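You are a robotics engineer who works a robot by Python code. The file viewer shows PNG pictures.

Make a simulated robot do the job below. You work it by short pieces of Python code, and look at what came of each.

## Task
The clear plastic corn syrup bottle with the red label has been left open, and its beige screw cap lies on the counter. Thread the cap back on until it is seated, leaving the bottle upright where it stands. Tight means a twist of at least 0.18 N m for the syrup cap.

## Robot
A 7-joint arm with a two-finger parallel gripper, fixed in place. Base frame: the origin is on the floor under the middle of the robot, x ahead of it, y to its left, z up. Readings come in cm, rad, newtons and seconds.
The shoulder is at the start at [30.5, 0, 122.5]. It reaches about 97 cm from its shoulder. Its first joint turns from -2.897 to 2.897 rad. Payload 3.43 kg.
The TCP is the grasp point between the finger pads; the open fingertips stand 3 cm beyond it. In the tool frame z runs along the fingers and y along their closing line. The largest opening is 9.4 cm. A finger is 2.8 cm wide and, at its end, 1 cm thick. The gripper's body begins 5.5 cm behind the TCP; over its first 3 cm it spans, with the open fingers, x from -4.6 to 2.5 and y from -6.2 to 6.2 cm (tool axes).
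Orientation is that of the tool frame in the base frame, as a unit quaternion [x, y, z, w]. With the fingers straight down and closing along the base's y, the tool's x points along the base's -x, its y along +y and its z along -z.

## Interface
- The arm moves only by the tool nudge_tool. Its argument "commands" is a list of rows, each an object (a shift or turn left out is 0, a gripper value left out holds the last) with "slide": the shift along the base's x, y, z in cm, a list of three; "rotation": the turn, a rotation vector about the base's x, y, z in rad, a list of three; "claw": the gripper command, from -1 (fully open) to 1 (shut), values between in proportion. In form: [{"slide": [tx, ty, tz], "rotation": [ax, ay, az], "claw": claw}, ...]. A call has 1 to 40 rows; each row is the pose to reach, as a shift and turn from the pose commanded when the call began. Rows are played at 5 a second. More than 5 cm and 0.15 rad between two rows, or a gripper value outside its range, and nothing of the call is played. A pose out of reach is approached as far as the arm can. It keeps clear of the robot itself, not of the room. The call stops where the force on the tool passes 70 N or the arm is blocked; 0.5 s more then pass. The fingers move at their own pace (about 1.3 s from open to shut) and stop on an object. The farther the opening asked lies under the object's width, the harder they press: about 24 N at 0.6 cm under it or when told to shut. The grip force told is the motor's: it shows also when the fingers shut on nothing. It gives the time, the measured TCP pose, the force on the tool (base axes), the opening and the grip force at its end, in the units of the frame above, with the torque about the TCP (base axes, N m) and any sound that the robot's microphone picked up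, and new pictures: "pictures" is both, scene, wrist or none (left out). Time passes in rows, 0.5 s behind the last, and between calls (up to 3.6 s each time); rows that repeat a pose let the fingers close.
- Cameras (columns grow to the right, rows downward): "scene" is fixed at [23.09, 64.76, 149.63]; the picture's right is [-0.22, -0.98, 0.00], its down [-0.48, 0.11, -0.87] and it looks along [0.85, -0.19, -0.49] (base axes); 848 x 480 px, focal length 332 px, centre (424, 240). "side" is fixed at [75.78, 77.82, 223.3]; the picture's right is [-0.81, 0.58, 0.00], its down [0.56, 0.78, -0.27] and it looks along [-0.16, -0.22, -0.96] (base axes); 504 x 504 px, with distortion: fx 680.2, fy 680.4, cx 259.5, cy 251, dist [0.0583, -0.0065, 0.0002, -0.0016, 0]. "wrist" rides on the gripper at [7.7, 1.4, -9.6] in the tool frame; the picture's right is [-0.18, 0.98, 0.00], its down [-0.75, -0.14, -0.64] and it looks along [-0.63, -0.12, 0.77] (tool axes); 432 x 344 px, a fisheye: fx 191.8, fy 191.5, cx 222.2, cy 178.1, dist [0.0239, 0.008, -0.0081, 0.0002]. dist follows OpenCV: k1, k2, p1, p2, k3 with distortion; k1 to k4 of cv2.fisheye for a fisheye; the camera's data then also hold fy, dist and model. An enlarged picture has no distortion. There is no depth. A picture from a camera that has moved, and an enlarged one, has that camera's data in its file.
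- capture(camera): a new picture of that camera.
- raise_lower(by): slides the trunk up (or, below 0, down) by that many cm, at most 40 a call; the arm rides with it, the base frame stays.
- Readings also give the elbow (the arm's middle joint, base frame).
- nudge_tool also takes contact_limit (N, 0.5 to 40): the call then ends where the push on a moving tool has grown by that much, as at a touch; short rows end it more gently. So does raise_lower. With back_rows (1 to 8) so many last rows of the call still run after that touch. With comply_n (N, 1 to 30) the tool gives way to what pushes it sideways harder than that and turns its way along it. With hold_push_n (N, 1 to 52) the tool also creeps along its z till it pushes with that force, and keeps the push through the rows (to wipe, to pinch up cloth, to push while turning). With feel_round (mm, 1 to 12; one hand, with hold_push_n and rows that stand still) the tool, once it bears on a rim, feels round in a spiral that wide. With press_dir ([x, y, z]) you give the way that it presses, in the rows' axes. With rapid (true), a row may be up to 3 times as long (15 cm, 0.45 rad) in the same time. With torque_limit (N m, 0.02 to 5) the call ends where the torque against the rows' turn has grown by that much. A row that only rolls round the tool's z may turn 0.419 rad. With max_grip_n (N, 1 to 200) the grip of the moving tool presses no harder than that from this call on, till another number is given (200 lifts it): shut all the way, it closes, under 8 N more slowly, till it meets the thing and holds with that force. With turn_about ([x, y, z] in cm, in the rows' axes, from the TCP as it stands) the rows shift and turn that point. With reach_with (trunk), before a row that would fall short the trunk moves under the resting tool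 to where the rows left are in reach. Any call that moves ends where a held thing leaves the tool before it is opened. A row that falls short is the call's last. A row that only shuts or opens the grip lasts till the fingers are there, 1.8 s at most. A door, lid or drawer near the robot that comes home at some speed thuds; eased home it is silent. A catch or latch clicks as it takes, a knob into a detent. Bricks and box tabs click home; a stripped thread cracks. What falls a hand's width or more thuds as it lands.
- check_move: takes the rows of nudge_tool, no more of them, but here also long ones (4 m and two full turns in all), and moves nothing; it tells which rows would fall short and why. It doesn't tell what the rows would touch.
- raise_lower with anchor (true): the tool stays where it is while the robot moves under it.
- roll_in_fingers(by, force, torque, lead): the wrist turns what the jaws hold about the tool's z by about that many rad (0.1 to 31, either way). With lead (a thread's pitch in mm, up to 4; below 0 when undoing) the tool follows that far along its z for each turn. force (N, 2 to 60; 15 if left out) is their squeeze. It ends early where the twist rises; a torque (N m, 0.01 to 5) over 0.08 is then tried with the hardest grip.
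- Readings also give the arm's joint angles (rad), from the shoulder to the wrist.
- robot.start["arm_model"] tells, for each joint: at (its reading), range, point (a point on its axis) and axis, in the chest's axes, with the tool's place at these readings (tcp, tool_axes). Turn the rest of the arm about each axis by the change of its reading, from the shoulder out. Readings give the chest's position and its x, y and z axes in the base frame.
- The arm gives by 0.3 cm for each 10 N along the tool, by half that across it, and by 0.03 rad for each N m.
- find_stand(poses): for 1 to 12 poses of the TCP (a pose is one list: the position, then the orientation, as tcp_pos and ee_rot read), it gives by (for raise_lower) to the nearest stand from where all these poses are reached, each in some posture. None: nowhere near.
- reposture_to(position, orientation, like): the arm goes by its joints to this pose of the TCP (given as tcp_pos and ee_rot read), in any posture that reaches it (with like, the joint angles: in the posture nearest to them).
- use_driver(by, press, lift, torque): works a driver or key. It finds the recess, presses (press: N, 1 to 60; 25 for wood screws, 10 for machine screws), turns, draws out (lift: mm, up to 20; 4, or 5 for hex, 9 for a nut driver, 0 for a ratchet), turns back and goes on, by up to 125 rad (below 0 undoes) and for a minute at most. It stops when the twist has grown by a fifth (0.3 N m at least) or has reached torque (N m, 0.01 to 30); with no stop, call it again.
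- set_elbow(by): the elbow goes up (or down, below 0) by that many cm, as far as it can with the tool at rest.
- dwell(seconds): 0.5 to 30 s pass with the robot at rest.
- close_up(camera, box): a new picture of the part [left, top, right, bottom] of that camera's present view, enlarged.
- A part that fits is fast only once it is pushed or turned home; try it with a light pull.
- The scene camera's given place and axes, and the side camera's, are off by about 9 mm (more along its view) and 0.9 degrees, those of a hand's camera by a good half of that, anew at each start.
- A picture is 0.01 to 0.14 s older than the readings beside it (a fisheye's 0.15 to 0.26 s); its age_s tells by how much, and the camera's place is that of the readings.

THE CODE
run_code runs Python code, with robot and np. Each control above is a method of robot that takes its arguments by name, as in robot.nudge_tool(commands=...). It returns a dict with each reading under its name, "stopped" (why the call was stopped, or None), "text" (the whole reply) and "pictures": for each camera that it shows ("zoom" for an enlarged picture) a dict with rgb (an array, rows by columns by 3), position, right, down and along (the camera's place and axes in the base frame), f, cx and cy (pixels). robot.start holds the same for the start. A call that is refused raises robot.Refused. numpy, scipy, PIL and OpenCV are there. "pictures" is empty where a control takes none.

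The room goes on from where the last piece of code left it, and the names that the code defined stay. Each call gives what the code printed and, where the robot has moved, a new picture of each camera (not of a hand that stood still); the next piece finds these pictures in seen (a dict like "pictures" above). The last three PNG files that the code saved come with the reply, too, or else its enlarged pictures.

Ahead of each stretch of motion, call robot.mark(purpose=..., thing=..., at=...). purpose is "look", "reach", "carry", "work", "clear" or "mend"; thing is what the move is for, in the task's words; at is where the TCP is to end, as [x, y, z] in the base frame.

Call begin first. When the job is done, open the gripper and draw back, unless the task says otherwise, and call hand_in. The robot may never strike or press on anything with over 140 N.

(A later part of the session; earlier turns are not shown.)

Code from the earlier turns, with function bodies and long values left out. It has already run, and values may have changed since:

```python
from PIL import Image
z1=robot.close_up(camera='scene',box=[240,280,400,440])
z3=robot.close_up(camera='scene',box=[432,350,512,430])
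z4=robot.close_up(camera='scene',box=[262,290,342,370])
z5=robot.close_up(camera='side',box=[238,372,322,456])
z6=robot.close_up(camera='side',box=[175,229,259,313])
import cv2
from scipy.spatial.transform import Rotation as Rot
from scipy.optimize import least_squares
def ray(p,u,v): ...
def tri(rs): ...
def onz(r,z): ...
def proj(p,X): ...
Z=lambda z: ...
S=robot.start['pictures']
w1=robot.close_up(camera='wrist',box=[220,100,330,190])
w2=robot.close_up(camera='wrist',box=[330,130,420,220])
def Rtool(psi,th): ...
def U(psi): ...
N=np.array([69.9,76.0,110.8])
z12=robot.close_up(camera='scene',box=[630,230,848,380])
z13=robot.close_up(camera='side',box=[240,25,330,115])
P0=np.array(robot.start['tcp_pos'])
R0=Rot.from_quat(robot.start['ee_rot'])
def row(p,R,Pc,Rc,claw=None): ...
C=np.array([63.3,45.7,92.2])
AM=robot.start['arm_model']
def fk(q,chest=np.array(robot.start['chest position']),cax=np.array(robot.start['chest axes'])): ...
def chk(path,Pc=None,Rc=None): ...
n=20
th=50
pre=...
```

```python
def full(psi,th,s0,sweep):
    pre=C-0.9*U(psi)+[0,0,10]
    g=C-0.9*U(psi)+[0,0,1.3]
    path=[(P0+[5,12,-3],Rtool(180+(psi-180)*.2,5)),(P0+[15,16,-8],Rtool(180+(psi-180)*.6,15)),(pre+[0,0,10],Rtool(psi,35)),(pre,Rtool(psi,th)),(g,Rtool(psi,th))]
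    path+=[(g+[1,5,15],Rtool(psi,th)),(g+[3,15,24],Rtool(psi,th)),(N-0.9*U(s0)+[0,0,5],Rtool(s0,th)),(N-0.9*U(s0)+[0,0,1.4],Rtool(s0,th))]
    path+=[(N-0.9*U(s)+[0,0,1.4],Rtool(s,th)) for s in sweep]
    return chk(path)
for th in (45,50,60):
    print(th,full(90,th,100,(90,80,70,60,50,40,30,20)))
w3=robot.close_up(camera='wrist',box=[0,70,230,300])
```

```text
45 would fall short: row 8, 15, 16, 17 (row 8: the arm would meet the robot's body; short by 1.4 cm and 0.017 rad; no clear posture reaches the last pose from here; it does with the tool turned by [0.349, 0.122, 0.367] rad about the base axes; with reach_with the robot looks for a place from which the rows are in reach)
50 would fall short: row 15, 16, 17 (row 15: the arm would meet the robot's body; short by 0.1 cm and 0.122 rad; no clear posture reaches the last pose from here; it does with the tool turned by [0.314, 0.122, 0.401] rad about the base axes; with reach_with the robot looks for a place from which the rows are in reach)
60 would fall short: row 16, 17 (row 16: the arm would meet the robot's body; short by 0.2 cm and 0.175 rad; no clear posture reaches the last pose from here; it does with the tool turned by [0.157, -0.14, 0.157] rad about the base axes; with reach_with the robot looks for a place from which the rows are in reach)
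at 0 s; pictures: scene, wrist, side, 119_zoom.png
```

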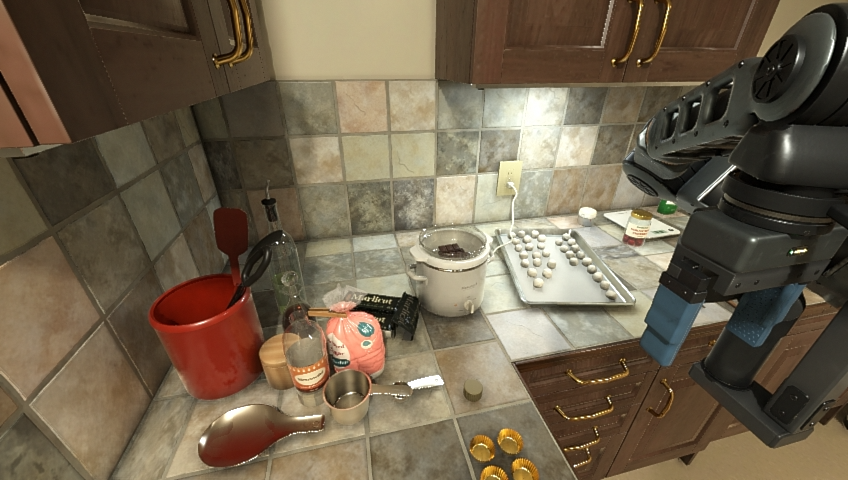

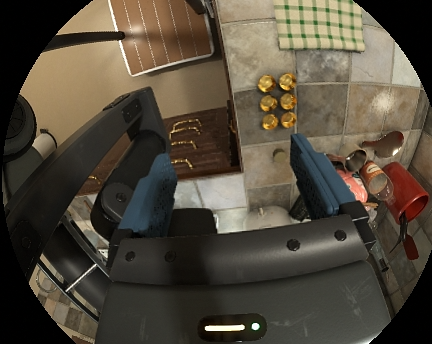

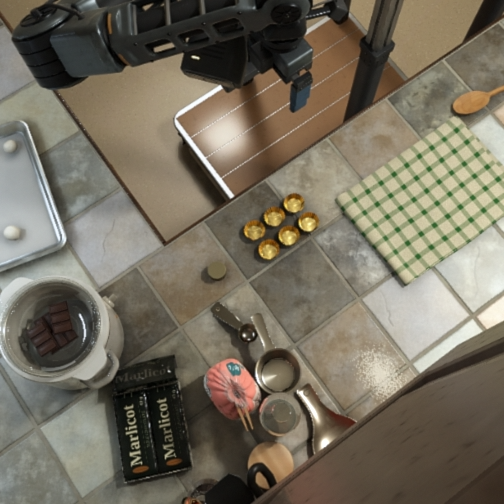

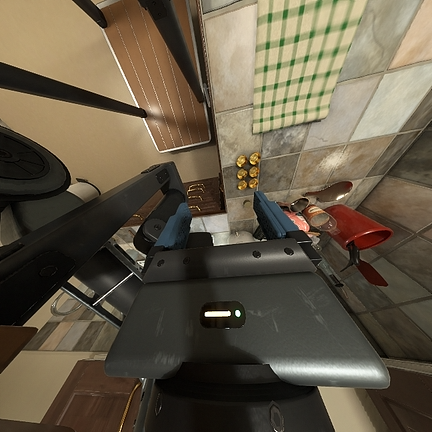

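```python
def onplane(r,n,c):
    o,d=r;n=np.array(n,float);return o+d*(c-o@n)/(d@n)
T=P0
# finger tip outer corners predicted vs. seen
print(proj(Z(z13),[T+[1.4,5.7,-3],T+[-1.4,5.7,-3],T+[1.4,4.7,-3]]))
print(proj(Z(z12),[T+[1.4,5.7,-3],T+[-1.4,5.7,-3],T+[-1.4,4.7,-3],T+[1.4,-4.7,-3],T+[-1.4,-4.7,-3]]))
z15=robot.close_up(camera='scene',box=[305,270,385,350])
z16=robot.close_up(camera='side',box=[194,350,278,434])
for dz in (5,10,15):
    Nb=N.copy();N=Nb+[0,0,dz]
    print(dz,full(90,50,100,(105,110,115,100,90,80,70,60,50,40,35,30,25,20))[:200]);N=Nb
```

```text
[[289.901 458.745]
 [368.806 407.213]
 [269.142 432.965]]
[[184.456 357.363]
 [260.654 429.639]
 [289.802 423.391]
 [455.346 304.409]
 [546.83  368.299]]
5 would fall short: row 8, 10, 11, 12, 13, 19, 20, 21, 22, 23 (row 8: the arm would meet the robot's body; short by 1.3 cm and 0.017 rad; no clear posture reaches the last pose from here; it does with t
10 would fall short: row 8, 9, 10, 11, 12, 13, 14, 15, 17, 18, 19, 20, 21, 22, 23 (row 8: the arm would meet the robot's body; short by 2.5 cm and 0.017 rad; no clear posture reaches the last pose from h
15 would fall short: row 8, 9, 10, 11, 12, 13, 14, 15, 16, 17, 18, 19, 20, 21, 22, 23 (row 8: the arm would meet the robot's body; short by 4.0 cm and 0.035 rad; no clear posture reaches the last pose fr
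at 0 s; pictures: scene, wrist, side, 121_zoom.png, 122_zoom.png
```

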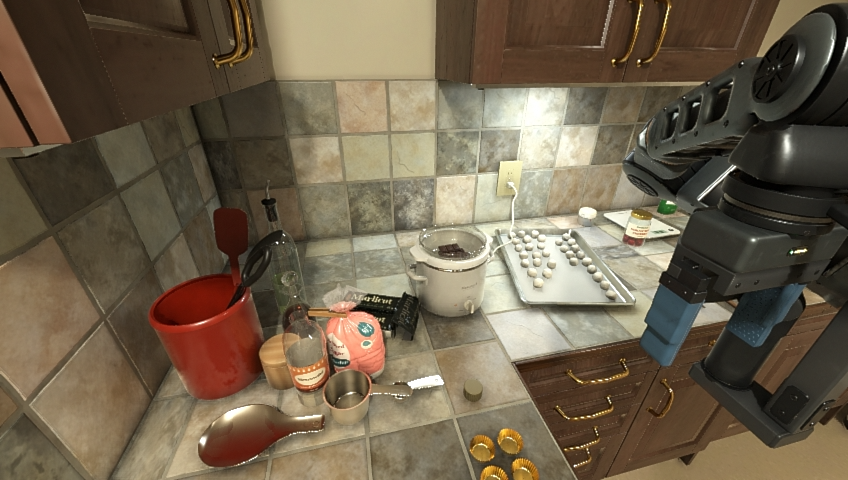

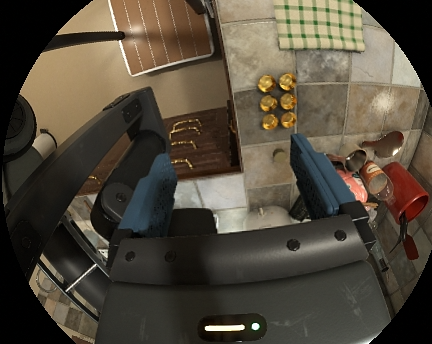

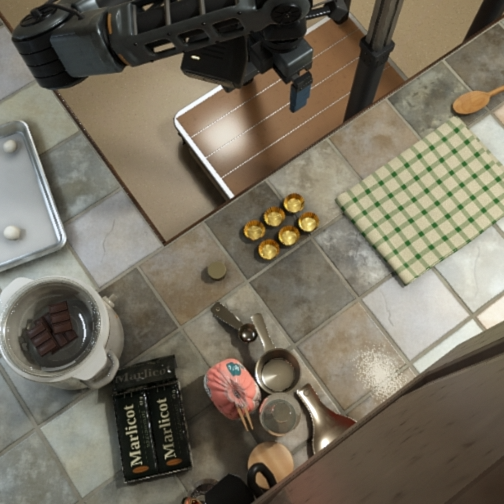

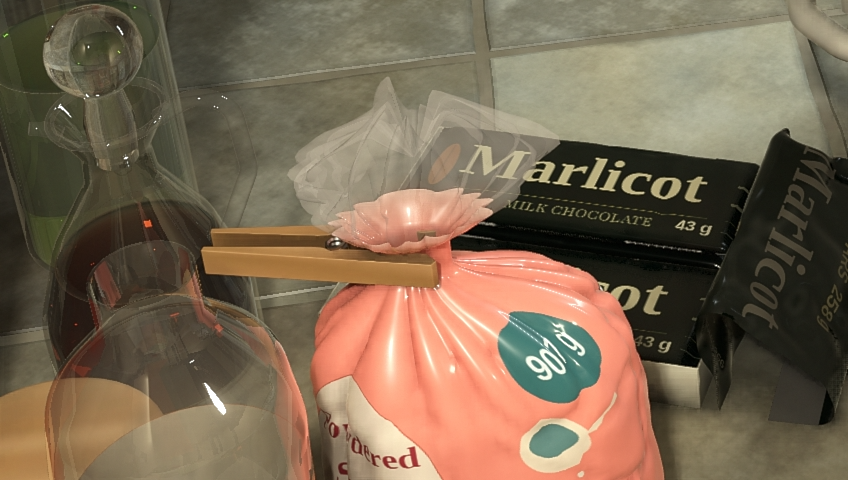

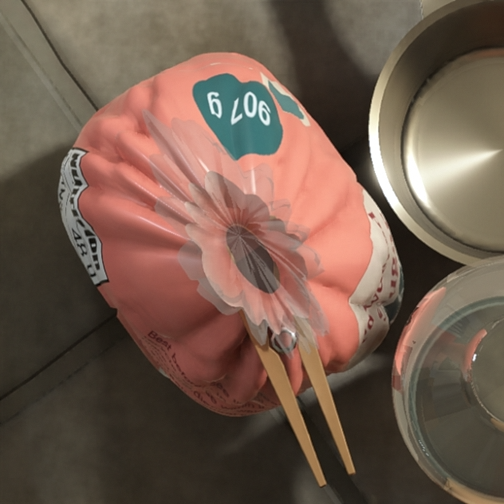

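```python
for dz in (0,-3,-8):
    Nb=N.copy();N=Nb+[0,0,dz]
    print(dz,full(90,50,100,(105,110,115,100,90,80,70,60,50,40,35,30,25,20))[:200]);N=Nb
print('frill tip',tri([ray(Z(z15),559,139),ray(Z(z16),144,111)]))
print('frill left',tri([ray(Z(z15),288,174),ray(Z(z16),289,358)]))
print('frill peak',tri([ray(Z(z15),388,77),ray(Z(z16),185,275)]),tri([ray(Z(z15),388,77),ray(Z(z16),215,305)]))
print('frill peak2',tri([ray(Z(z15),432,91),ray(Z(z16),185,245)]),tri([ray(Z(z15),432,91),ray(Z(z16),160,210)]))
print('spring',tri([ray(Z(z15),336,243),ray(Z(z16),283,340)]))
print('pin end',tri([ray(Z(z15),202,249),ray(Z(z16),353,474)]))
# motor box, with the pixel offset seen at the fingertip taken out
off=np.array([3,30])
for nm,px,xx in (('box inner bottom',(183,238),2.5),('box outer bottom',(125,275),4.6),('box outer top',(118,195),4.6),('box outer bottom far',(55,195),4.6),('rail corner',(259,331),2.3),('body corner',(258,290),2.5)):
    print(nm,onplane(ray(Z(z13),*(np.array(px)-off)),[1,0,0],P0[0]+xx)-P0)
```

```text
0 would fall short: row 11, 12, 19, 20, 21, 22, 23 (row 11: the arm would meet the robot's body; short by 0.1 cm and 0.052 rad; no clear posture reaches the last pose from here; it does with the tool tu
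-3 would fall short: row 12, 19, 20, 21, 22, 23 (row 12: the arm would meet the robot's body; short by 0.1 cm and 0.087 rad; no clear posture reaches the last pose from here; it does with the tool turned
-8 would fall short: row 12, 19, 20, 21, 22, 23 (row 12: the arm would meet the robot's body; short by 0.1 cm and 0.105 rad; no clear posture reaches the last pose from here; it does with the tool turned
frill tip (array([ 74.301,  64.106, 110.17 ]), [0.07380598068174218, 0.07380598068172169])
frill left (array([ 74.803,  72.12 , 109.928]), [0.3959766643262854, 0.39597666432627])
frill peak (array([ 75.856,  68.839, 112.333]), [0.35204196981561464, 0.3520419698156012]) (array([ 75.732,  69.388, 112.321]), [0.20748460563313312, 0.20748460563316115])
frill peak2 (array([ 75.451,  67.851, 111.819]), [0.05183812004294484, 0.05183812004291719]) (array([ 75.396,  67.283, 111.969]), [0.619674280810253, 0.6196742808102558])
spring (array([ 74.676,  71.264, 107.007]), [0.18809318990092824, 0.18809318990089652])
pin end (array([ 75.17 ,  75.349, 107.134]), [0.2072431070830682, 0.2072431070830428])
box inner bottom [2.5   1.603 5.813]
box outer bottom [4.6   1.896 6.418]
box outer top [4.6   1.572 9.806]
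box outer bottom far [ 4.6   -1.281  6.076]
rail corner [2.3   4.766 5.298]
body corner [2.5   4.847 7.666]
at 0 s; pictures: scene, wrist, side
```

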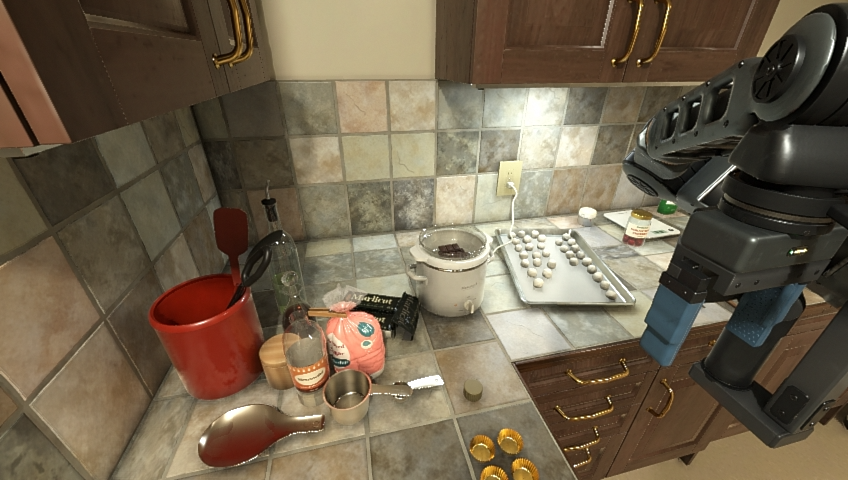

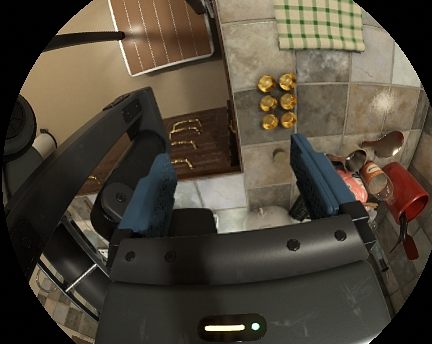

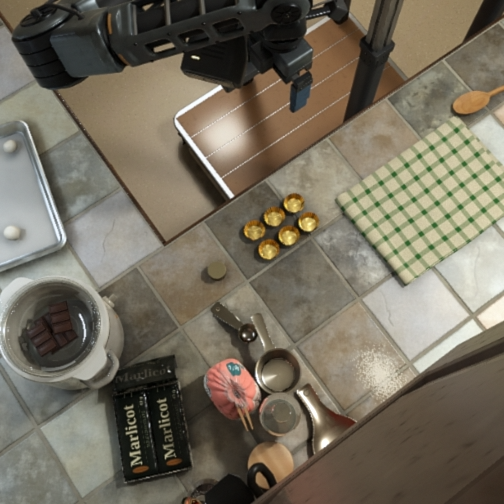

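```python
TH=50
claw_w=lambda w:1-2*w/9.4
LOG=[]
state={'P':P0.copy(),'R':R0,'last':robot.start}
def show(r):
    print(r['text'])
def go(path,claws=None,**kw):
    cmds=[row(p,R,state['P'],state['R'],None if claws is None else claws[i]) for i,(p,R) in enumerate(path)]
    r=robot.nudge_tool(commands=cmds,**kw)
    if r['stopped'] is None and 'hold_push_n' not in kw and 'comply_n' not in kw:
        state['P']=np.array(path[-1][0],float);state['R']=path[-1][1]
    else:
        state['P']=np.array(r['tcp_pos']);state['R']=Rot.from_quat(r['ee_rot'])
    state['last']=r;LOG.append(r);return r
def bez(pts,s):
    pts=[np.array(p,float) for p in pts]
    while len(pts)>1: pts=[a+(b-a)*s for a,b in zip(pts,pts[1:])]
    return pts[0]
ease=lambda t:0.5-0.5*np.cos(np.pi*t)
PSI=95
C=np.array([62.9,45.1,92.4])
pre=C-0.9*U(PSI)+[0,0,7.5]
n=24
ok=None
for bow in ([4,14,-3],[2,16,-3],[2,20,-3],[0,24,-3]):
    path=[(bez([P0,P0+bow,pre+[0,2,18],pre],ease(t)),Rtool(180+(PSI-180)*ease(t),TH*ease(t)**1.5)) for t in np.linspace(0,1,n+1)[1:]]
    t=chk(path);print(bow,t[:150])
    if t.startswith('every'): ok=path;break
if ok:
    robot.mark(purpose='reach',thing='beige screw cap',at=[float(v) for v in pre])
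    r=go(ok,claws=[-1+(claw_w(6.0)+1)*min(1,(i+1)/16) for i in range(n)]);show(r)
```

```text
[4, 14, -3] every row is in reach
clock: 5.9
tcp_pos: [62.97, 44.04, 100.18]
ee_rot: [0.615, 0.668, 0.283, -0.31]
force: [0.6, 0.5, 0.9]
torque: [0.01, 0.04, 0.0]
width: 5.94
gripper_force: 0.1
joint angles: [0.279, 1.103, -1.487, 2.093, -2.021, 1.002, 0.093]
elbow: [66.48, -6.12, 104.35]
joints allow a turn about the tool's z of: [3.316, -4.538]
trunk travel left (down, up): [-34.0, 15.0]
chest position: [30.72, 0.08, 122.36]
chest axes: [[1.0, 0.0, -0.0016], [0.0, 1.0, -0.0004], [0.0016, 0.0004, 1.0]]
at 6 s; pictures: scene, wrist, side
```

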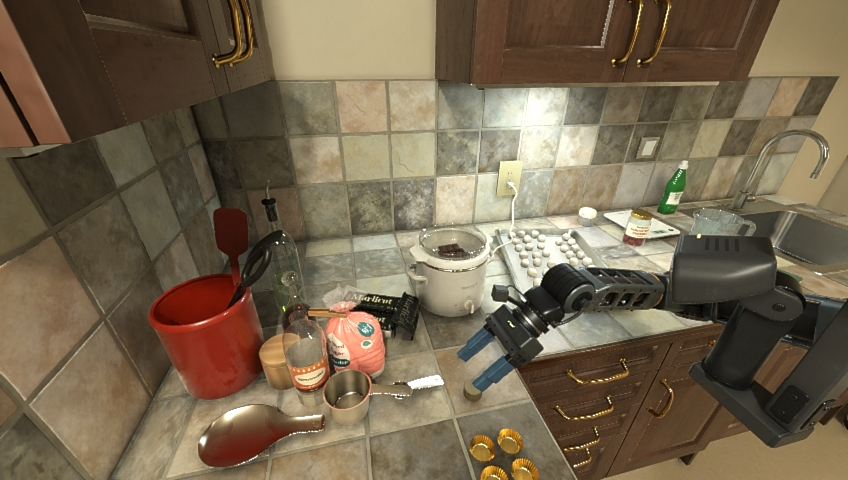

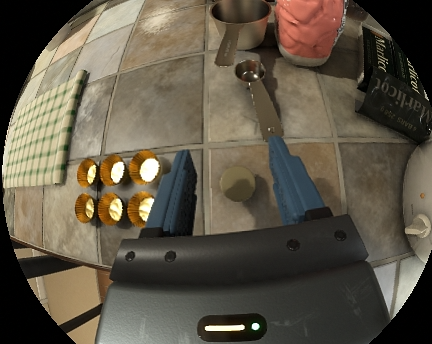

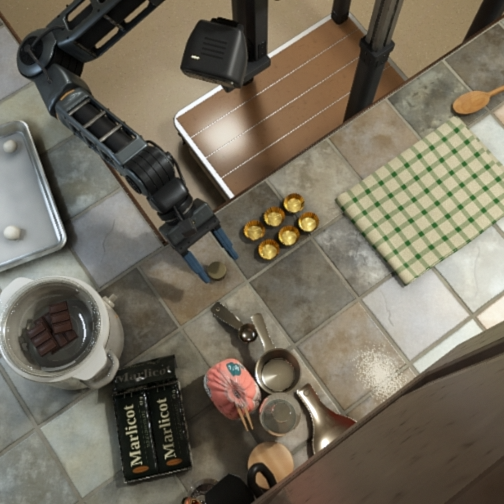

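```python
r1=state['last'];seen1=dict(seen)
a1=robot.close_up(camera='wrist',box=[160,100,320,260])
a2=robot.close_up(camera='scene',box=[440,320,530,410])
a3=robot.close_up(camera='side',box=[168,215,258,305])
for z in (a1,a2,a3): print({k:v for k,v in Z(z).items() if k!='rgb'})
print(fk(r1['joint angles'],np.array(r1['chest position']),np.array(r1['chest axes']))[0],state['P'],(Rot.from_quat(r1['ee_rot'])*state['R'].inv()).as_rotvec())
```

```text
{'position': array([ 64.71,  41.84, 112.27]), 'right': array([ 0.989, -0.036, -0.143]), 'down': array([-0.059, -0.986, -0.158]), 'along': array([-0.136,  0.165, -0.977]), 'f': 446.4, 'cx': 163.1, 'cy': 209.9, 'age_s': 0.155}
{'position': array([ 23.09,  64.76, 149.63]), 'right': array([-0.22 , -0.975,  0.   ]), 'down': array([-0.475,  0.107, -0.873]), 'along': array([ 0.852, -0.192, -0.487]), 'f': 1771.6, 'cx': 98.7, 'cy': -426.7, 'age_s': 0.082}
{'position': array([ 75.78,  77.82, 223.3 ]), 'right': array([-0.813,  0.582,  0.   ]), 'down': array([ 0.56 ,  0.782, -0.273]), 'along': array([-0.159, -0.222, -0.962]), 'f': 3811.1, 'cx': 511.9, 'cy': 201.7, 'age_s': 0.102}
[ 62.797  44.064 100.311] [62.978 44.203 99.9  ] [-0.007  0.003 -0.003]
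at 6 s; pictures: 134_zoom.png, 135_zoom.png, 136_zoom.png
```

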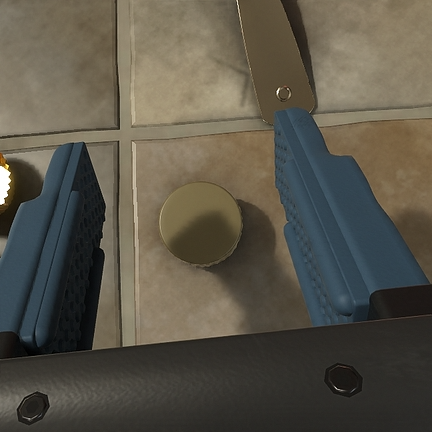

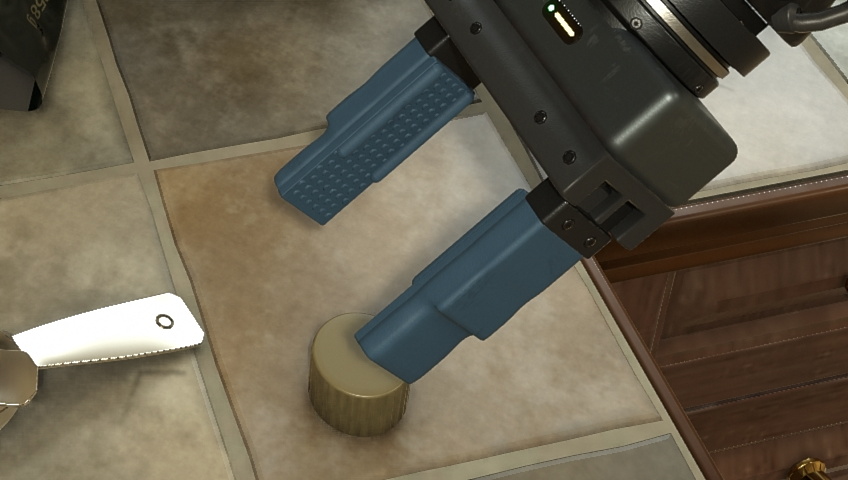

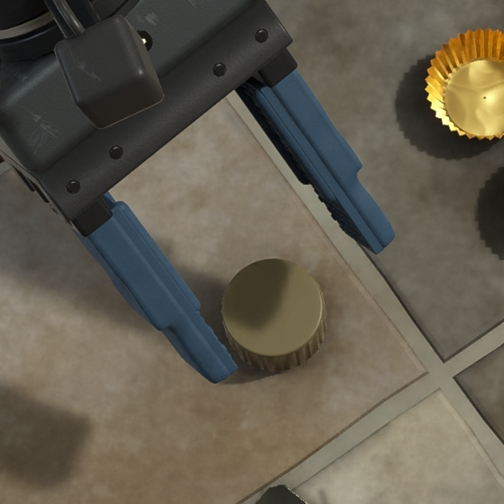

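```python
def pose(r): return np.array(r['tcp_pos']),Rot.from_quat(r['ee_rot'])
def corrected(p,cam,x):
    i={'scene':0,'side':6,'wrist':12}[cam]
    A=np.stack([p['right'],p['down'],p['along']],1)
    A2=A@Rot.from_rotvec(x[i+3:i+6]).as_matrix()
    q=dict(p);q['position']=np.array(p['position'])+A@x[i:i+3];q['right'],q['down'],q['along']=A2.T
    return q
r0=robot.start
# hand observations: (cam, picture, reading, name, u, v, sigma)
HO=[]
def ho(cam,p,r,sig,**k):
    for n,uv in k.items(): HO.append((cam,p,r,n,np.array(uv,float),sig))
ho('scene',Z(z12),r0,1.5,s4=(496,177),s3=(558,167),s2=(694,144),s1=(748,135))
ho('scene',Z(a2),r1,2,s3=(476,28),s2=(541,117),s1=(570,157))
ho('side',Z(a3),r1,2,s4=(73,186),s3=(116,152),s2=(220,69),s1=(262,36))
ho('wrist',Z(a1),r1,2,s3=(343,379),s2=(33,407))
ho('wrist',seen1['wrist'],r1,1,s1=(130,256),s4=(340,236))
ho('wrist',Z(a1),r1,3,fp_it=(275,110),fm_it=(85,142),fm_ib=(106,205),fp_ib=(275,177))
ho('scene',Z(a2),r1,4,fp_ib=(324,226),fp_it=(278,191))
ho('side',Z(a3),r1,4,fp_it=(238,371),fm_it=(378,255))
ho('scene',Z(z12),r0,4,fm_ib=(454,311),fm_it=(548,375))
SO=[]
def so(n,*obs):
    for cam,p,u,v,s in obs: SO.append((cam,p,n,np.array([u,v],float),s))
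so('cap',('scene',Z(z3),432,219,1.5),('side',Z(z6),250,245,1.5),('wrist',Z(a1),200,223,1.5),('wrist',Z(w1),208,276,1.5))
so('cross',('scene',Z(z3),317,402,2),('side',Z(z6),429,319,2),('wrist',Z(a1),125.5,135,1.5))
so('hole',('scene',Z(z3),210,181,1.5),('side',Z(z6),256,479,1.5),('wrist',Z(a1),283.5,93.5,1.5))
so('rest',('scene',Z(z1),412,432,1.5),('side',Z(z5),411,126,2),('wrist',Z(w2),124,133,2))
so('neck',('scene',Z(z4),400,155,5),('side',Z(z5),260,240,4),('wrist',Z(w2),245,301,4))
so('pin',('scene',Z(z15),202,249,3),('side',Z(z16),353,474,3),('wrist',Z(w2),174,302,3))
def handpt(n,h,w):
    if n[0]=='s':
        return np.array([h[0],{'s1':-h[1],'s2':-h[2],'s3':h[2],'s4':h[1]}[n],h[3]])
    return np.array([h[4]*(1 if n[-1]=='t' else -1),(w/2+h[6])*(1 if n[1]=='p' else -1),h[5]])
def BA(verbose=True):
    names=sorted({o[2] for o in SO})
    X0=[tri([ray(p,*uv) for c,p,n,uv,s in SO if n==m])[0] for m in names]
    h0=np.array([2.3,3.8,2.1,-6.3,1.35,2.95,0]);hs=np.array([.3,1,1,.5,.08,.08,.08])
    cs=np.array([.6,.6,1,.012,.012,.012]*2+[.35,.35,.5,.007,.007,.007])
    def res(x):
        out=[x[:18]/cs,(x[18:25]-h0)/hs]
        for c,p,r,n,uv,s in HO:
            P,R=pose(r);out.append((proj(corrected(p,c,x),P+R.apply(handpt(n,x[18:25],r['width'])))[0]-uv)/s)
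        for c,p,n,uv,s in SO:
            i=25+3*names.index(n);out.append((proj(corrected(p,c,x),x[i:i+3])[0]-uv)/s)
        return np.concatenate(out)
    s=least_squares(res,np.concatenate([np.zeros(18),h0]+X0),loss='soft_l1',x_scale='jac')
    cov=np.sqrt(np.diag(np.linalg.inv(s.jac.T@s.jac)))
    pts={m:s.x[25+3*i:28+3*i] for i,m in enumerate(names)}
    if verbose:
        print('cams',s.x[:18].reshape(3,6));print('hand',s.x[18:25])
        for i,m in enumerate(names): print(m,pts[m],cov[25+3*i:28+3*i])
        print('res',np.round(s.fun[25:].reshape(-1,2),1).tolist())
    return s.x,pts
XC,PTS=BA()
```

```text
cams [[ 0.462  0.298  0.917  0.009  0.008 -0.003]
 [-0.345 -0.156 -0.037  0.008  0.    -0.001]
 [-0.79  -0.294 -0.184  0.008  0.004 -0.006]]
hand [ 2.352  3.938  2.157 -6.424  1.359  2.947  0.05 ]
cap [62.988 44.874 93.51 ] [0.045 0.077 0.134]
cross [59.297 49.853 91.232] [0.059 0.089 0.148]
hole [67.15  51.117 91.941] [0.059 0.083 0.138]
neck [ 69.614  74.731 111.379] [0.185 0.145 0.242]
pin [ 74.869  74.093 107.642] [0.181 0.132 0.214]
rest [62.625 74.2   92.522] [0.134 0.122 0.237]
res [[0.9, 0.0], [-0.8, 0.0], [-0.0, -0.0], [-0.1, -0.1], [0.0, -0.1], [-0.1, -0.0], [-0.0, 0.1], [-0.2, 0.2], [-0.0, -0.0], [-0.0, 0.2], [0.3, -0.2], [-0.4, 0.2], [-0.1, 0.2], [0.1, 0.1], [0.3, -0.6], [-0.2, -0.1], [-0.2, -0.6], [0.0, -0.0], [0.4, 1.3], [-0.4, -0.5], [0.7, 1.0], [-0.1, -0.6], [-0.4, 0.3], [0.3, 0.5], [-0.2, 0.3], [0.4, -0.1], [-0.1, 0.1], [0.1, -0.4], [0.2, -0.7], [-0.6, -0.2], [0.6, -0.4], [0.3, 0.6], [0.2, 0.0], [-0.1, 0.1], [-0.1, -0.2], [0.0, -0.0], [0.2, 0.0], [-0.4, 0.5], [-0.1, -0.4], [0.1, -0.0], [-0.3, -1.1], [-0.3, 0.4], [-0.5, -0.2], [0.9, 0.3]]
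at 6 s; pictures: none, as the robot has not moved
```

```python
def sync():
    state['P'],state['R']=pose(state['last'])
from scipy.spatial.transform import Slerp
def line(p1,R1,n,f=ease):
    p0,Rs=state['P'],state['R'];sl=Slerp([0,1],Rot.concatenate([Rs,R1]))
    return [(p0+(np.array(p1)-p0)*f(t),sl(float(np.clip(f(t),0,1)))) for t in np.linspace(0,1,n+1)[1:]]
sync()
C=PTS['cap'].copy()
g=C-1.15*U(PSI);g[2]=94.65
path=line(g,Rtool(PSI,TH),8)
print(chk(path,state['P'],state['R']))
robot.mark(purpose='reach',thing='beige screw cap',at=[float(v) for v in g])
r=go(path,contact_limit=6);show(r)
r2=r
b1=robot.close_up(camera='wrist',box=[160,100,320,260])
b2=robot.close_up(camera='scene',box=[436,345,516,425])
b3=robot.close_up(camera='side',box=[172,222,256,306])
```

```text
every row is in reach
clock: 8.7
tcp_pos: [63.02, 43.81, 94.68]
ee_rot: [0.613, 0.667, 0.285, -0.313]
force: [0.8, 0.3, 0.0]
torque: [0.04, -0.01, 0.01]
width: 5.94
gripper_force: 0.1
joint angles: [0.326, 1.019, -1.581, 2.053, -2.086, 0.932, 0.016]
elbow: [64.22, -7.29, 101.36]
joints allow a turn about the tool's z of: [3.491, -4.363]
trunk travel left (down, up): [-34.0, 15.0]
chest position: [30.72, 0.08, 122.36]
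chest axes: [[1.0, 0.0, -0.0015], [0.0, 1.0, -0.0004], [0.0015, 0.0004, 1.0]]
at 9 s; pictures: scene, wrist, side, 139_zoom.png, 140_zoom.png, 141_zoom.png
```

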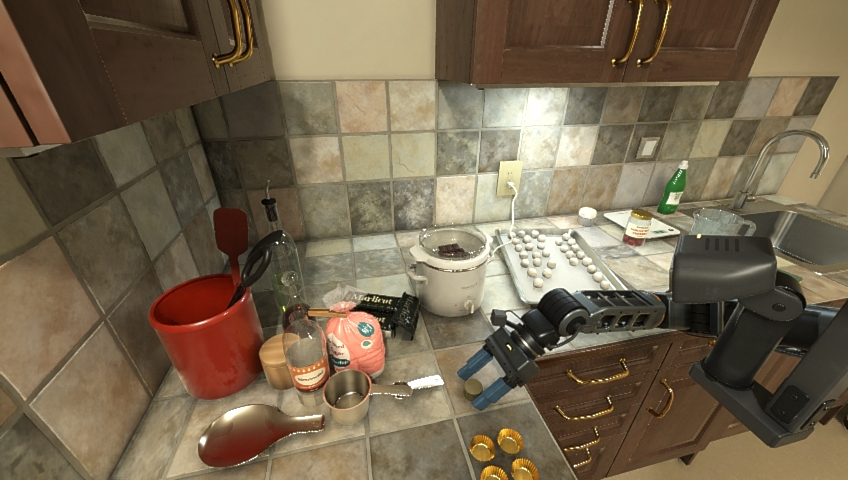

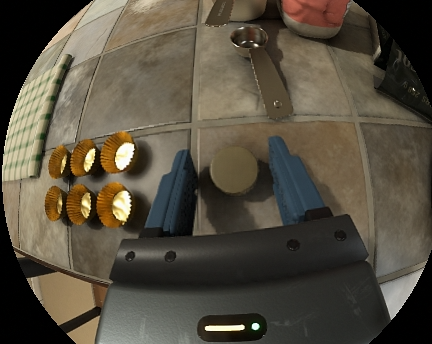

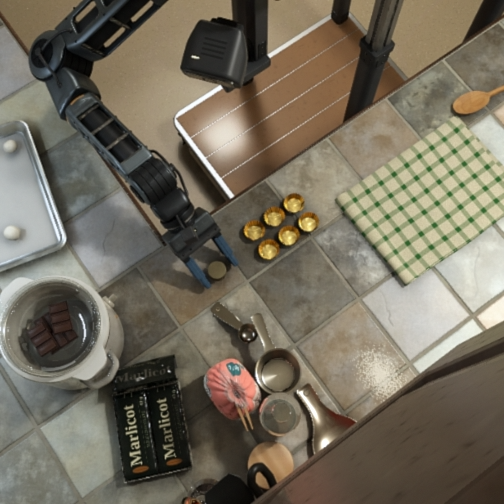

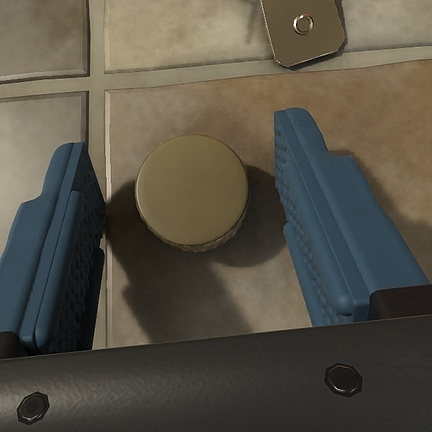

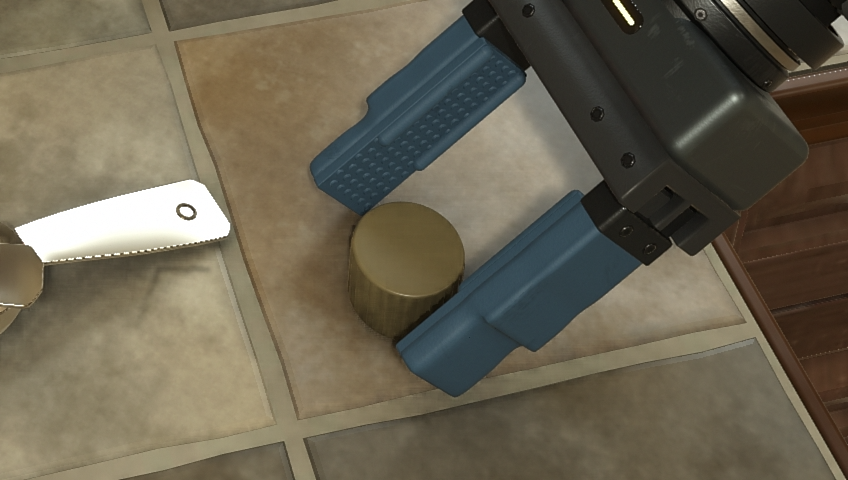

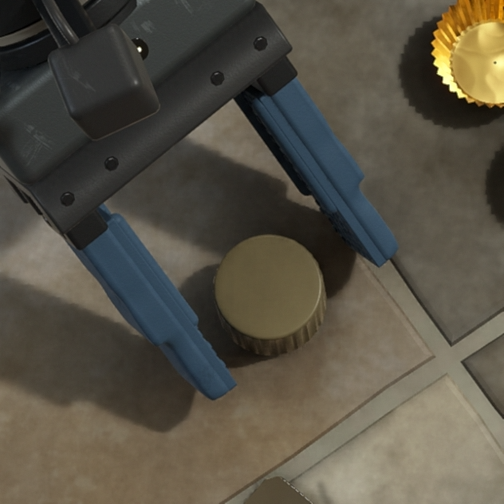

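```python
ho('scene',Z(b2),r2,2,s3=(529,10),s2=(598,113),s1=(629,159))
ho('side',Z(b3),r2,2,s4=(68,198),s3=(111,163),s2=(217,78),s1=(260,43))
ho('scene',Z(b2),r2,4,fp_ib=(362,216),fp_it=(315,182))
so('cap',('wrist',Z(b1),191.5,190.5,1.5));so('cross',('wrist',Z(b1),97,83.5,2));so('hole',('wrist',Z(b1),303,24,2))
XC,PTS=BA()
P,R=pose(r2);print('cap in tool',R.inv().apply(PTS['cap']-P),'h',(PTS['cap']-P)@U(PSI))
robot.mark(purpose='reach',thing='beige screw cap',at=[float(v) for v in g])
r=go([(state['P'],state['R'])],claws=[1]);show(r)
r3=r
c1=robot.close_up(camera='wrist',box=[190,125,280,215])
c2=robot.close_up(camera='scene',box=[436,345,516,425])
```

```text
cams [[ 0.54   0.247  0.901  0.009  0.007 -0.001]
 [-0.283 -0.615 -0.161  0.004 -0.    -0.001]
 [-0.793 -0.28  -0.176  0.01   0.004 -0.006]]
hand [ 2.344  3.929  2.153 -6.425  1.365  2.96   0.051]
cap [63.039 44.908 93.421] [0.037 0.073 0.117]
cross [59.33  49.923 91.202] [0.051 0.084 0.126]
hole [67.212 51.178 91.874] [0.054 0.079 0.118]
neck [ 69.622  74.776 111.413] [0.184 0.147 0.239]
pin [ 74.893  74.152 107.666] [0.179 0.13  0.215]
rest [62.67  74.298 92.486] [0.131 0.117 0.233]
res [[0.7, 0.1], [-1.0, 0.1], [-0.0, -0.1], [0.0, -0.2], [0.9, -0.1], [0.7, -0.0], [0.7, 0.0], [-0.1, -0.5], [-0.0, -0.6], [-0.2, -0.3], [0.0, -0.7], [-0.4, 0.3], [-0.0, 0.3], [0.2, 0.3], [0.1, -0.6], [-0.3, -0.2], [-0.3, -0.7], [-0.0, 0.0], [0.3, 1.3], [0.0, -0.4], [1.1, 1.1], [0.0, -1.0], [-0.4, -0.1], [0.4, 0.6], [0.0, 0.5], [-1.0, -0.4], [-1.0, -0.2], [-1.1, -0.1], [-0.4, 1.0], [0.2, 0.8], [0.3, 0.8], [0.5, 0.9], [-0.5, -0.4], [0.1, 0.8], [0.8, 0.3], [-0.4, -0.1], [0.8, -0.6], [-0.0, -0.3], [-0.7, -0.3], [0.7, -0.7], [0.7, 0.0], [0.3, 0.1], [-0.2, 0.1], [0.4, -0.5], [0.0, 0.0], [0.2, 0.0], [-0.5, 0.8], [-0.0, -0.4], [0.1, 0.0], [-0.3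, -1.0], [-0.2, 0.4], [-0.5, -0.2], [1.0, 0.5], [-0.2, -0.5], [-0.1, 0.5], [-0.7, 0.1]]
cap in tool [-0.265  0.117  1.645] h 1.0918926368904847
clock: 9.6
tcp_pos: [63.04, 43.84, 94.71]
ee_rot: [0.612, 0.669, 0.286, -0.311]
force: [-0.2, 0.2, -0.5]
mean force: [-0.2, -0.14, -0.21]
torque: [0.02, 0.01, -0.01]
width: 3.48
gripper_force: 24.0
joint angles: [0.323, 1.021, -1.581, 2.054, -2.093, 0.937, 0.021]
elbow: [64.29, -7.25, 101.72]
joints allow a turn about the tool's z of: [3.491, -4.363]
trunk travel left (down, up): [-34.0, 15.0]
chest position: [30.72, 0.08, 122.36]
chest axes: [[1.0, 0.0, -0.0015], [0.0, 1.0, -0.0004], [0.0015, 0.0004, 1.0]]
at 10 s; pictures: scene, wrist, side, 144_zoom.png, 145_zoom.png
```

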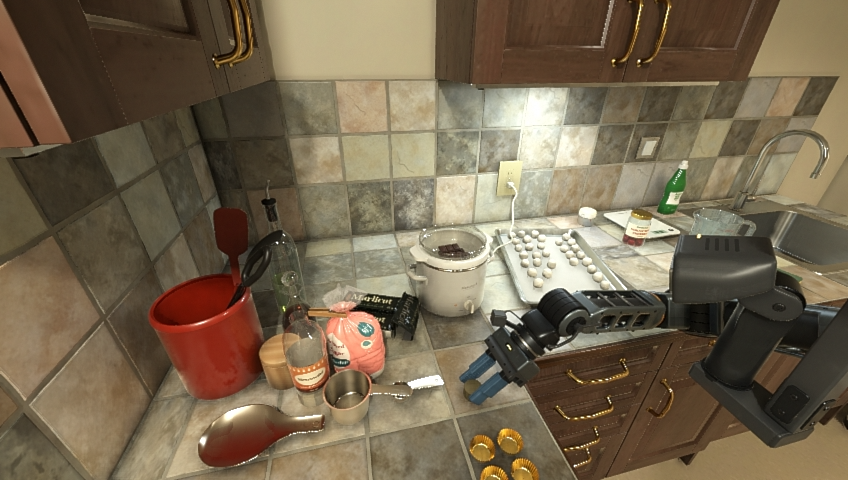

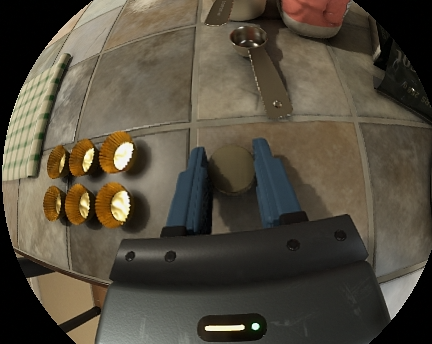

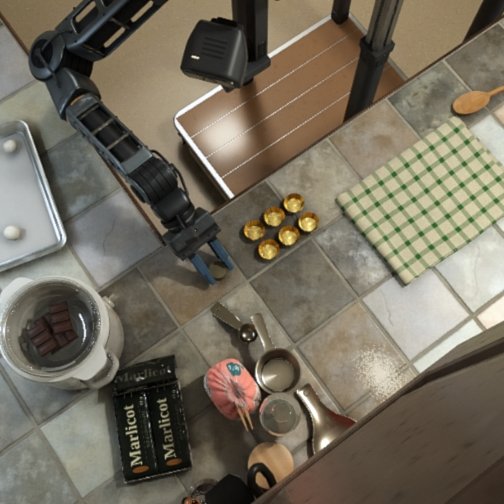

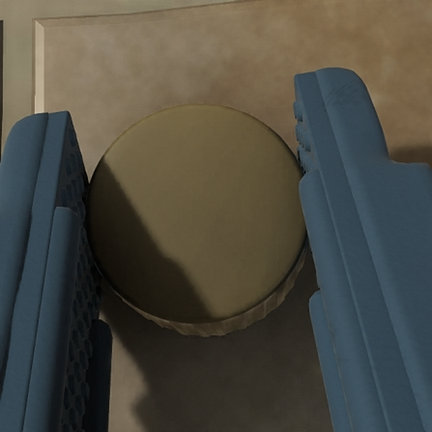

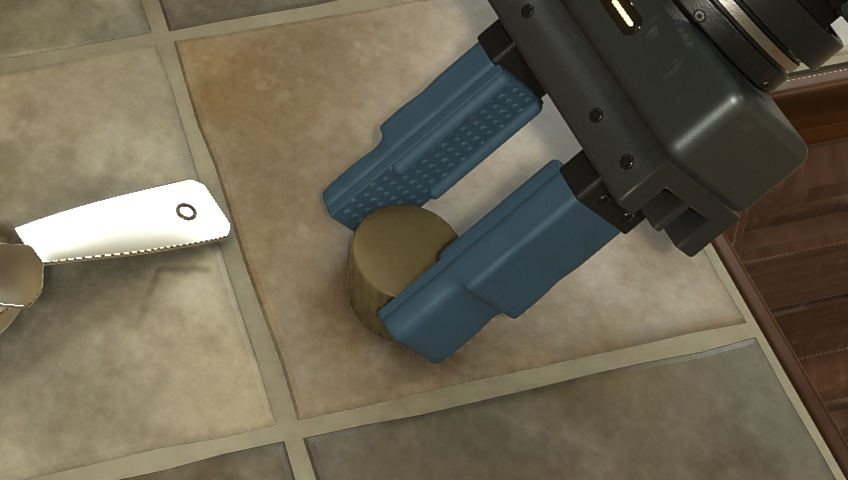

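```python
P3,R3=pose(r3)
Rg=Rot.concatenate([R3,pose(r2)[1]]).mean()
AX=Rg.inv().apply([0,0,1]);print('cap axis in tool',AX,Rtool(95,50).inv().apply([0,0,1]))
N=PTS['neck'].copy()
hov=N-4.3*U(75)-1.1*U(PSI)+[0,0,5.3]
sync();ps=state['P']
n=20
sl=Slerp([0,1],Rot.concatenate([state['R'],Rtool(PSI,TH)]))
path=[(bez([ps,ps+[0,1,14],hov+[-3,-16,1],hov],ease(t)),sl(float(ease(t)))) for t in np.linspace(0,1,n+1)[1:]]
print(np.array([p for p,_ in path]))
ext=[(N-1.1*U(s)+[0,0,h],Rtool(s,TH)) for s,h in ((95,4.5),(95,2.5),(80,2.5),(60,2.5),(50,2.5),(45,2.5),(40,2.5),(35,2.5))]
t=chk(path,state['P'],state['R']);print(t)
print(chk(path+ext,state['P'],state['R']))
if t.startswith('every'):
    robot.mark(purpose='carry',thing='beige screw cap',at=[float(v) for v in hov])
    r=go(path);show(r);r4=r
    d1=robot.close_up(camera='wrist',box=[175,60,335,220])
    d2=robot.close_up(camera='scene',box=[270,270,360,360])
    d3=robot.close_up(camera='side',box=[232,355,316,439])
```

```text
cap axis in tool [ 0.766 -0.001 -0.642] [ 0.766  0.    -0.643]
[[ 63.04   43.859  94.968]
 [ 63.045  43.927  95.729]
 [ 63.063  44.072  96.954]
 [ 63.108  44.336  98.58 ]
 [ 63.198  44.773 100.524]
 [ 63.348  45.435 102.686]
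 [ 63.57   46.37  104.957]
 [ 63.871  47.614 107.225]
 [ 64.249  49.18  109.382]
 [ 64.698  51.058 111.337]
 [ 65.201  53.212 113.015]
 [ 65.739  55.577 114.374]
 [ 66.289  58.065 115.397]
 [ 66.824  60.569 116.1  ]
 [ 67.322  62.969 116.525]
 [ 67.76   65.143 116.73 ]
 [ 68.119  66.976 116.788]
 [ 68.386  68.365 116.769]
 [ 68.55   69.232 116.73 ]
 [ 68.605  69.527 116.713]]
every row is in reach
would fall short: row 28 (row 28: the arm would meet the robot's body; short by 0.1 cm and 0.122 rad; no clear posture reaches the last pose from here; it does with the tool turned by [0.14, 0.105, 0.209] rad about the base axes; with reach_with the robot looks for a place from which the rows are in reach)
clock: 14.7
tcp_pos: [68.63, 69.36, 116.57]
ee_rot: [0.612, 0.668, 0.288, -0.311]
force: [-0.2, 0.3, -0.4]
torque: [0.02, 0.03, -0.02]
width: 3.5
gripper_force: 24.4
joint angles: [-0.408, 1.473, -1.201, 1.218, -1.728, 1.005, -0.098]
elbow: [65.95, 19.49, 119.84]
joints allow a turn about the tool's z of: [3.142, -2.793]
trunk travel left (down, up): [-34.0, 15.0]
chest position: [30.73, 0.16, 122.36]
chest axes: [[1.0, 0.0, -0.0016], [0.0, 1.0, -0.0011], [0.0016, 0.0011, 1.0]]
at 15 s; pictures: scene, wrist, side, 150_zoom.png, 151_zoom.png, 152_zoom.png
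```

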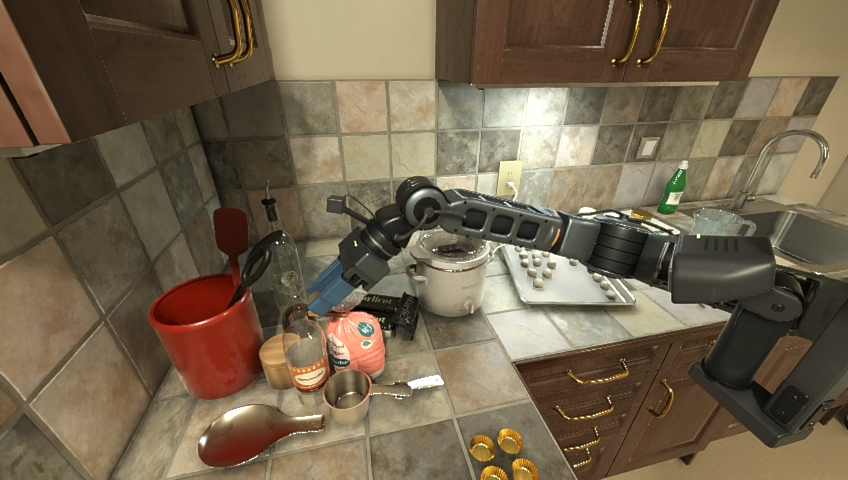

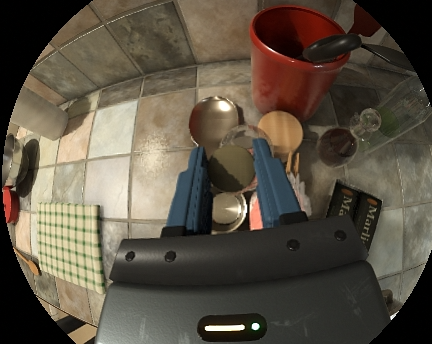

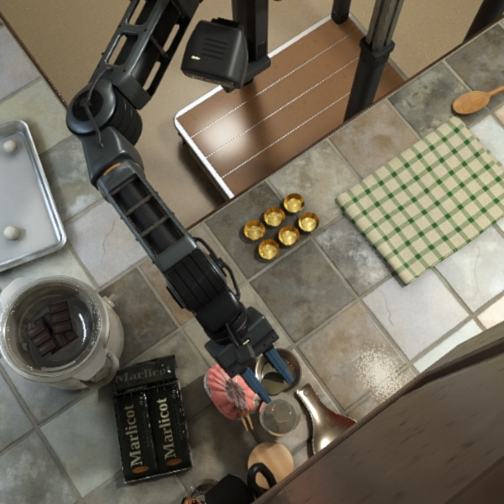

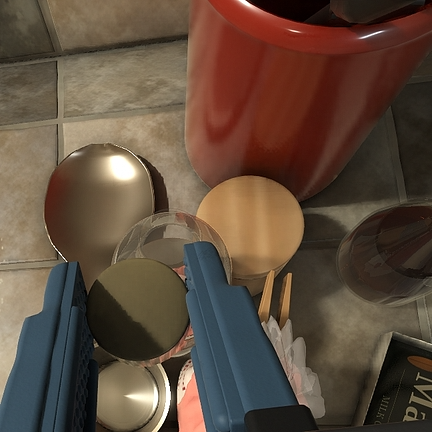

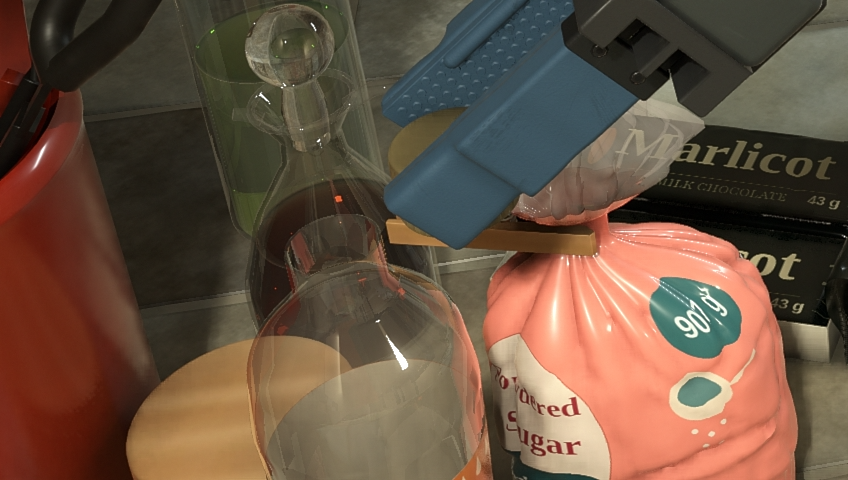

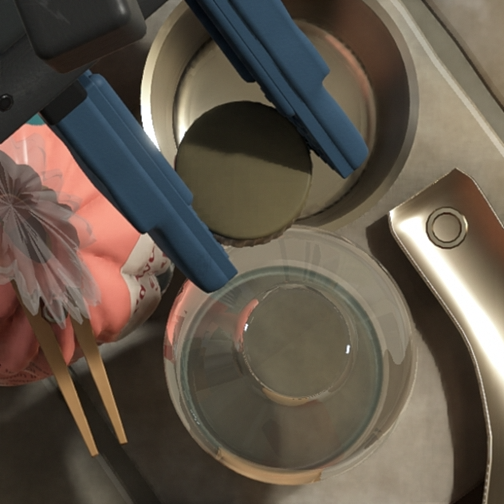

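```python
d4=robot.close_up(camera='wrist',box=[200,115,280,195])
def avg(cam,box,n=6):
    zs=[Z(robot.close_up(camera=cam,box=box)) for _ in range(n)]
    p=dict(zs[0]);p['rgb']=np.mean([z['rgb'].astype(float) for z in zs],0);return p
e3=avg('side',[232,355,316,439],4)
e2=avg('scene',[262,280,342,360],4)
def crop(p,box,s,name,lo=None,hi=None,curves=()):
    im=np.array(p['rgb'],float)[box[1]:box[3],box[0]:box[2]]
    lo=np.percentile(im,1) if lo is None else lo;hi=np.percentile(im,98) if hi is None else hi
    im=np.clip((im-lo)/(hi-lo),0,1)*255
    im=cv2.resize(im.astype(np.uint8),None,fx=s,fy=s,interpolation=cv2.INTER_CUBIC)
    for c in curves:
        for u,v in c: cv2.circle(im,(int(round((u-box[0]+.5)*s-.5)),int(round((v-box[1]+.5)*s-.5))),1,(0,255,0),-1)
    Image.fromarray(im).save(name)
def circ(c,r,n=60,ax=(0,0,1)):
    ax=np.array(ax,float);a=np.cross(ax,[0,1,0]);a/=np.linalg.norm(a);b=np.cross(ax,a)
    t=np.linspace(0,2*np.pi,n,endpoint=False);return np.array(c)+r*(np.outer(np.cos(t),a)+np.outer(np.sin(t),b))
crop(e3,[200,250,400,450],4,'n_side.png',40,170)
crop(e2,[300,150,520,330],4,'n_scene.png',10,110)
crop(Z(d4),[0,0,432,432],2,'n_wrist.png')
```

```text
at 15 s; pictures: n_side.png, n_scene.png, n_wrist.png
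```

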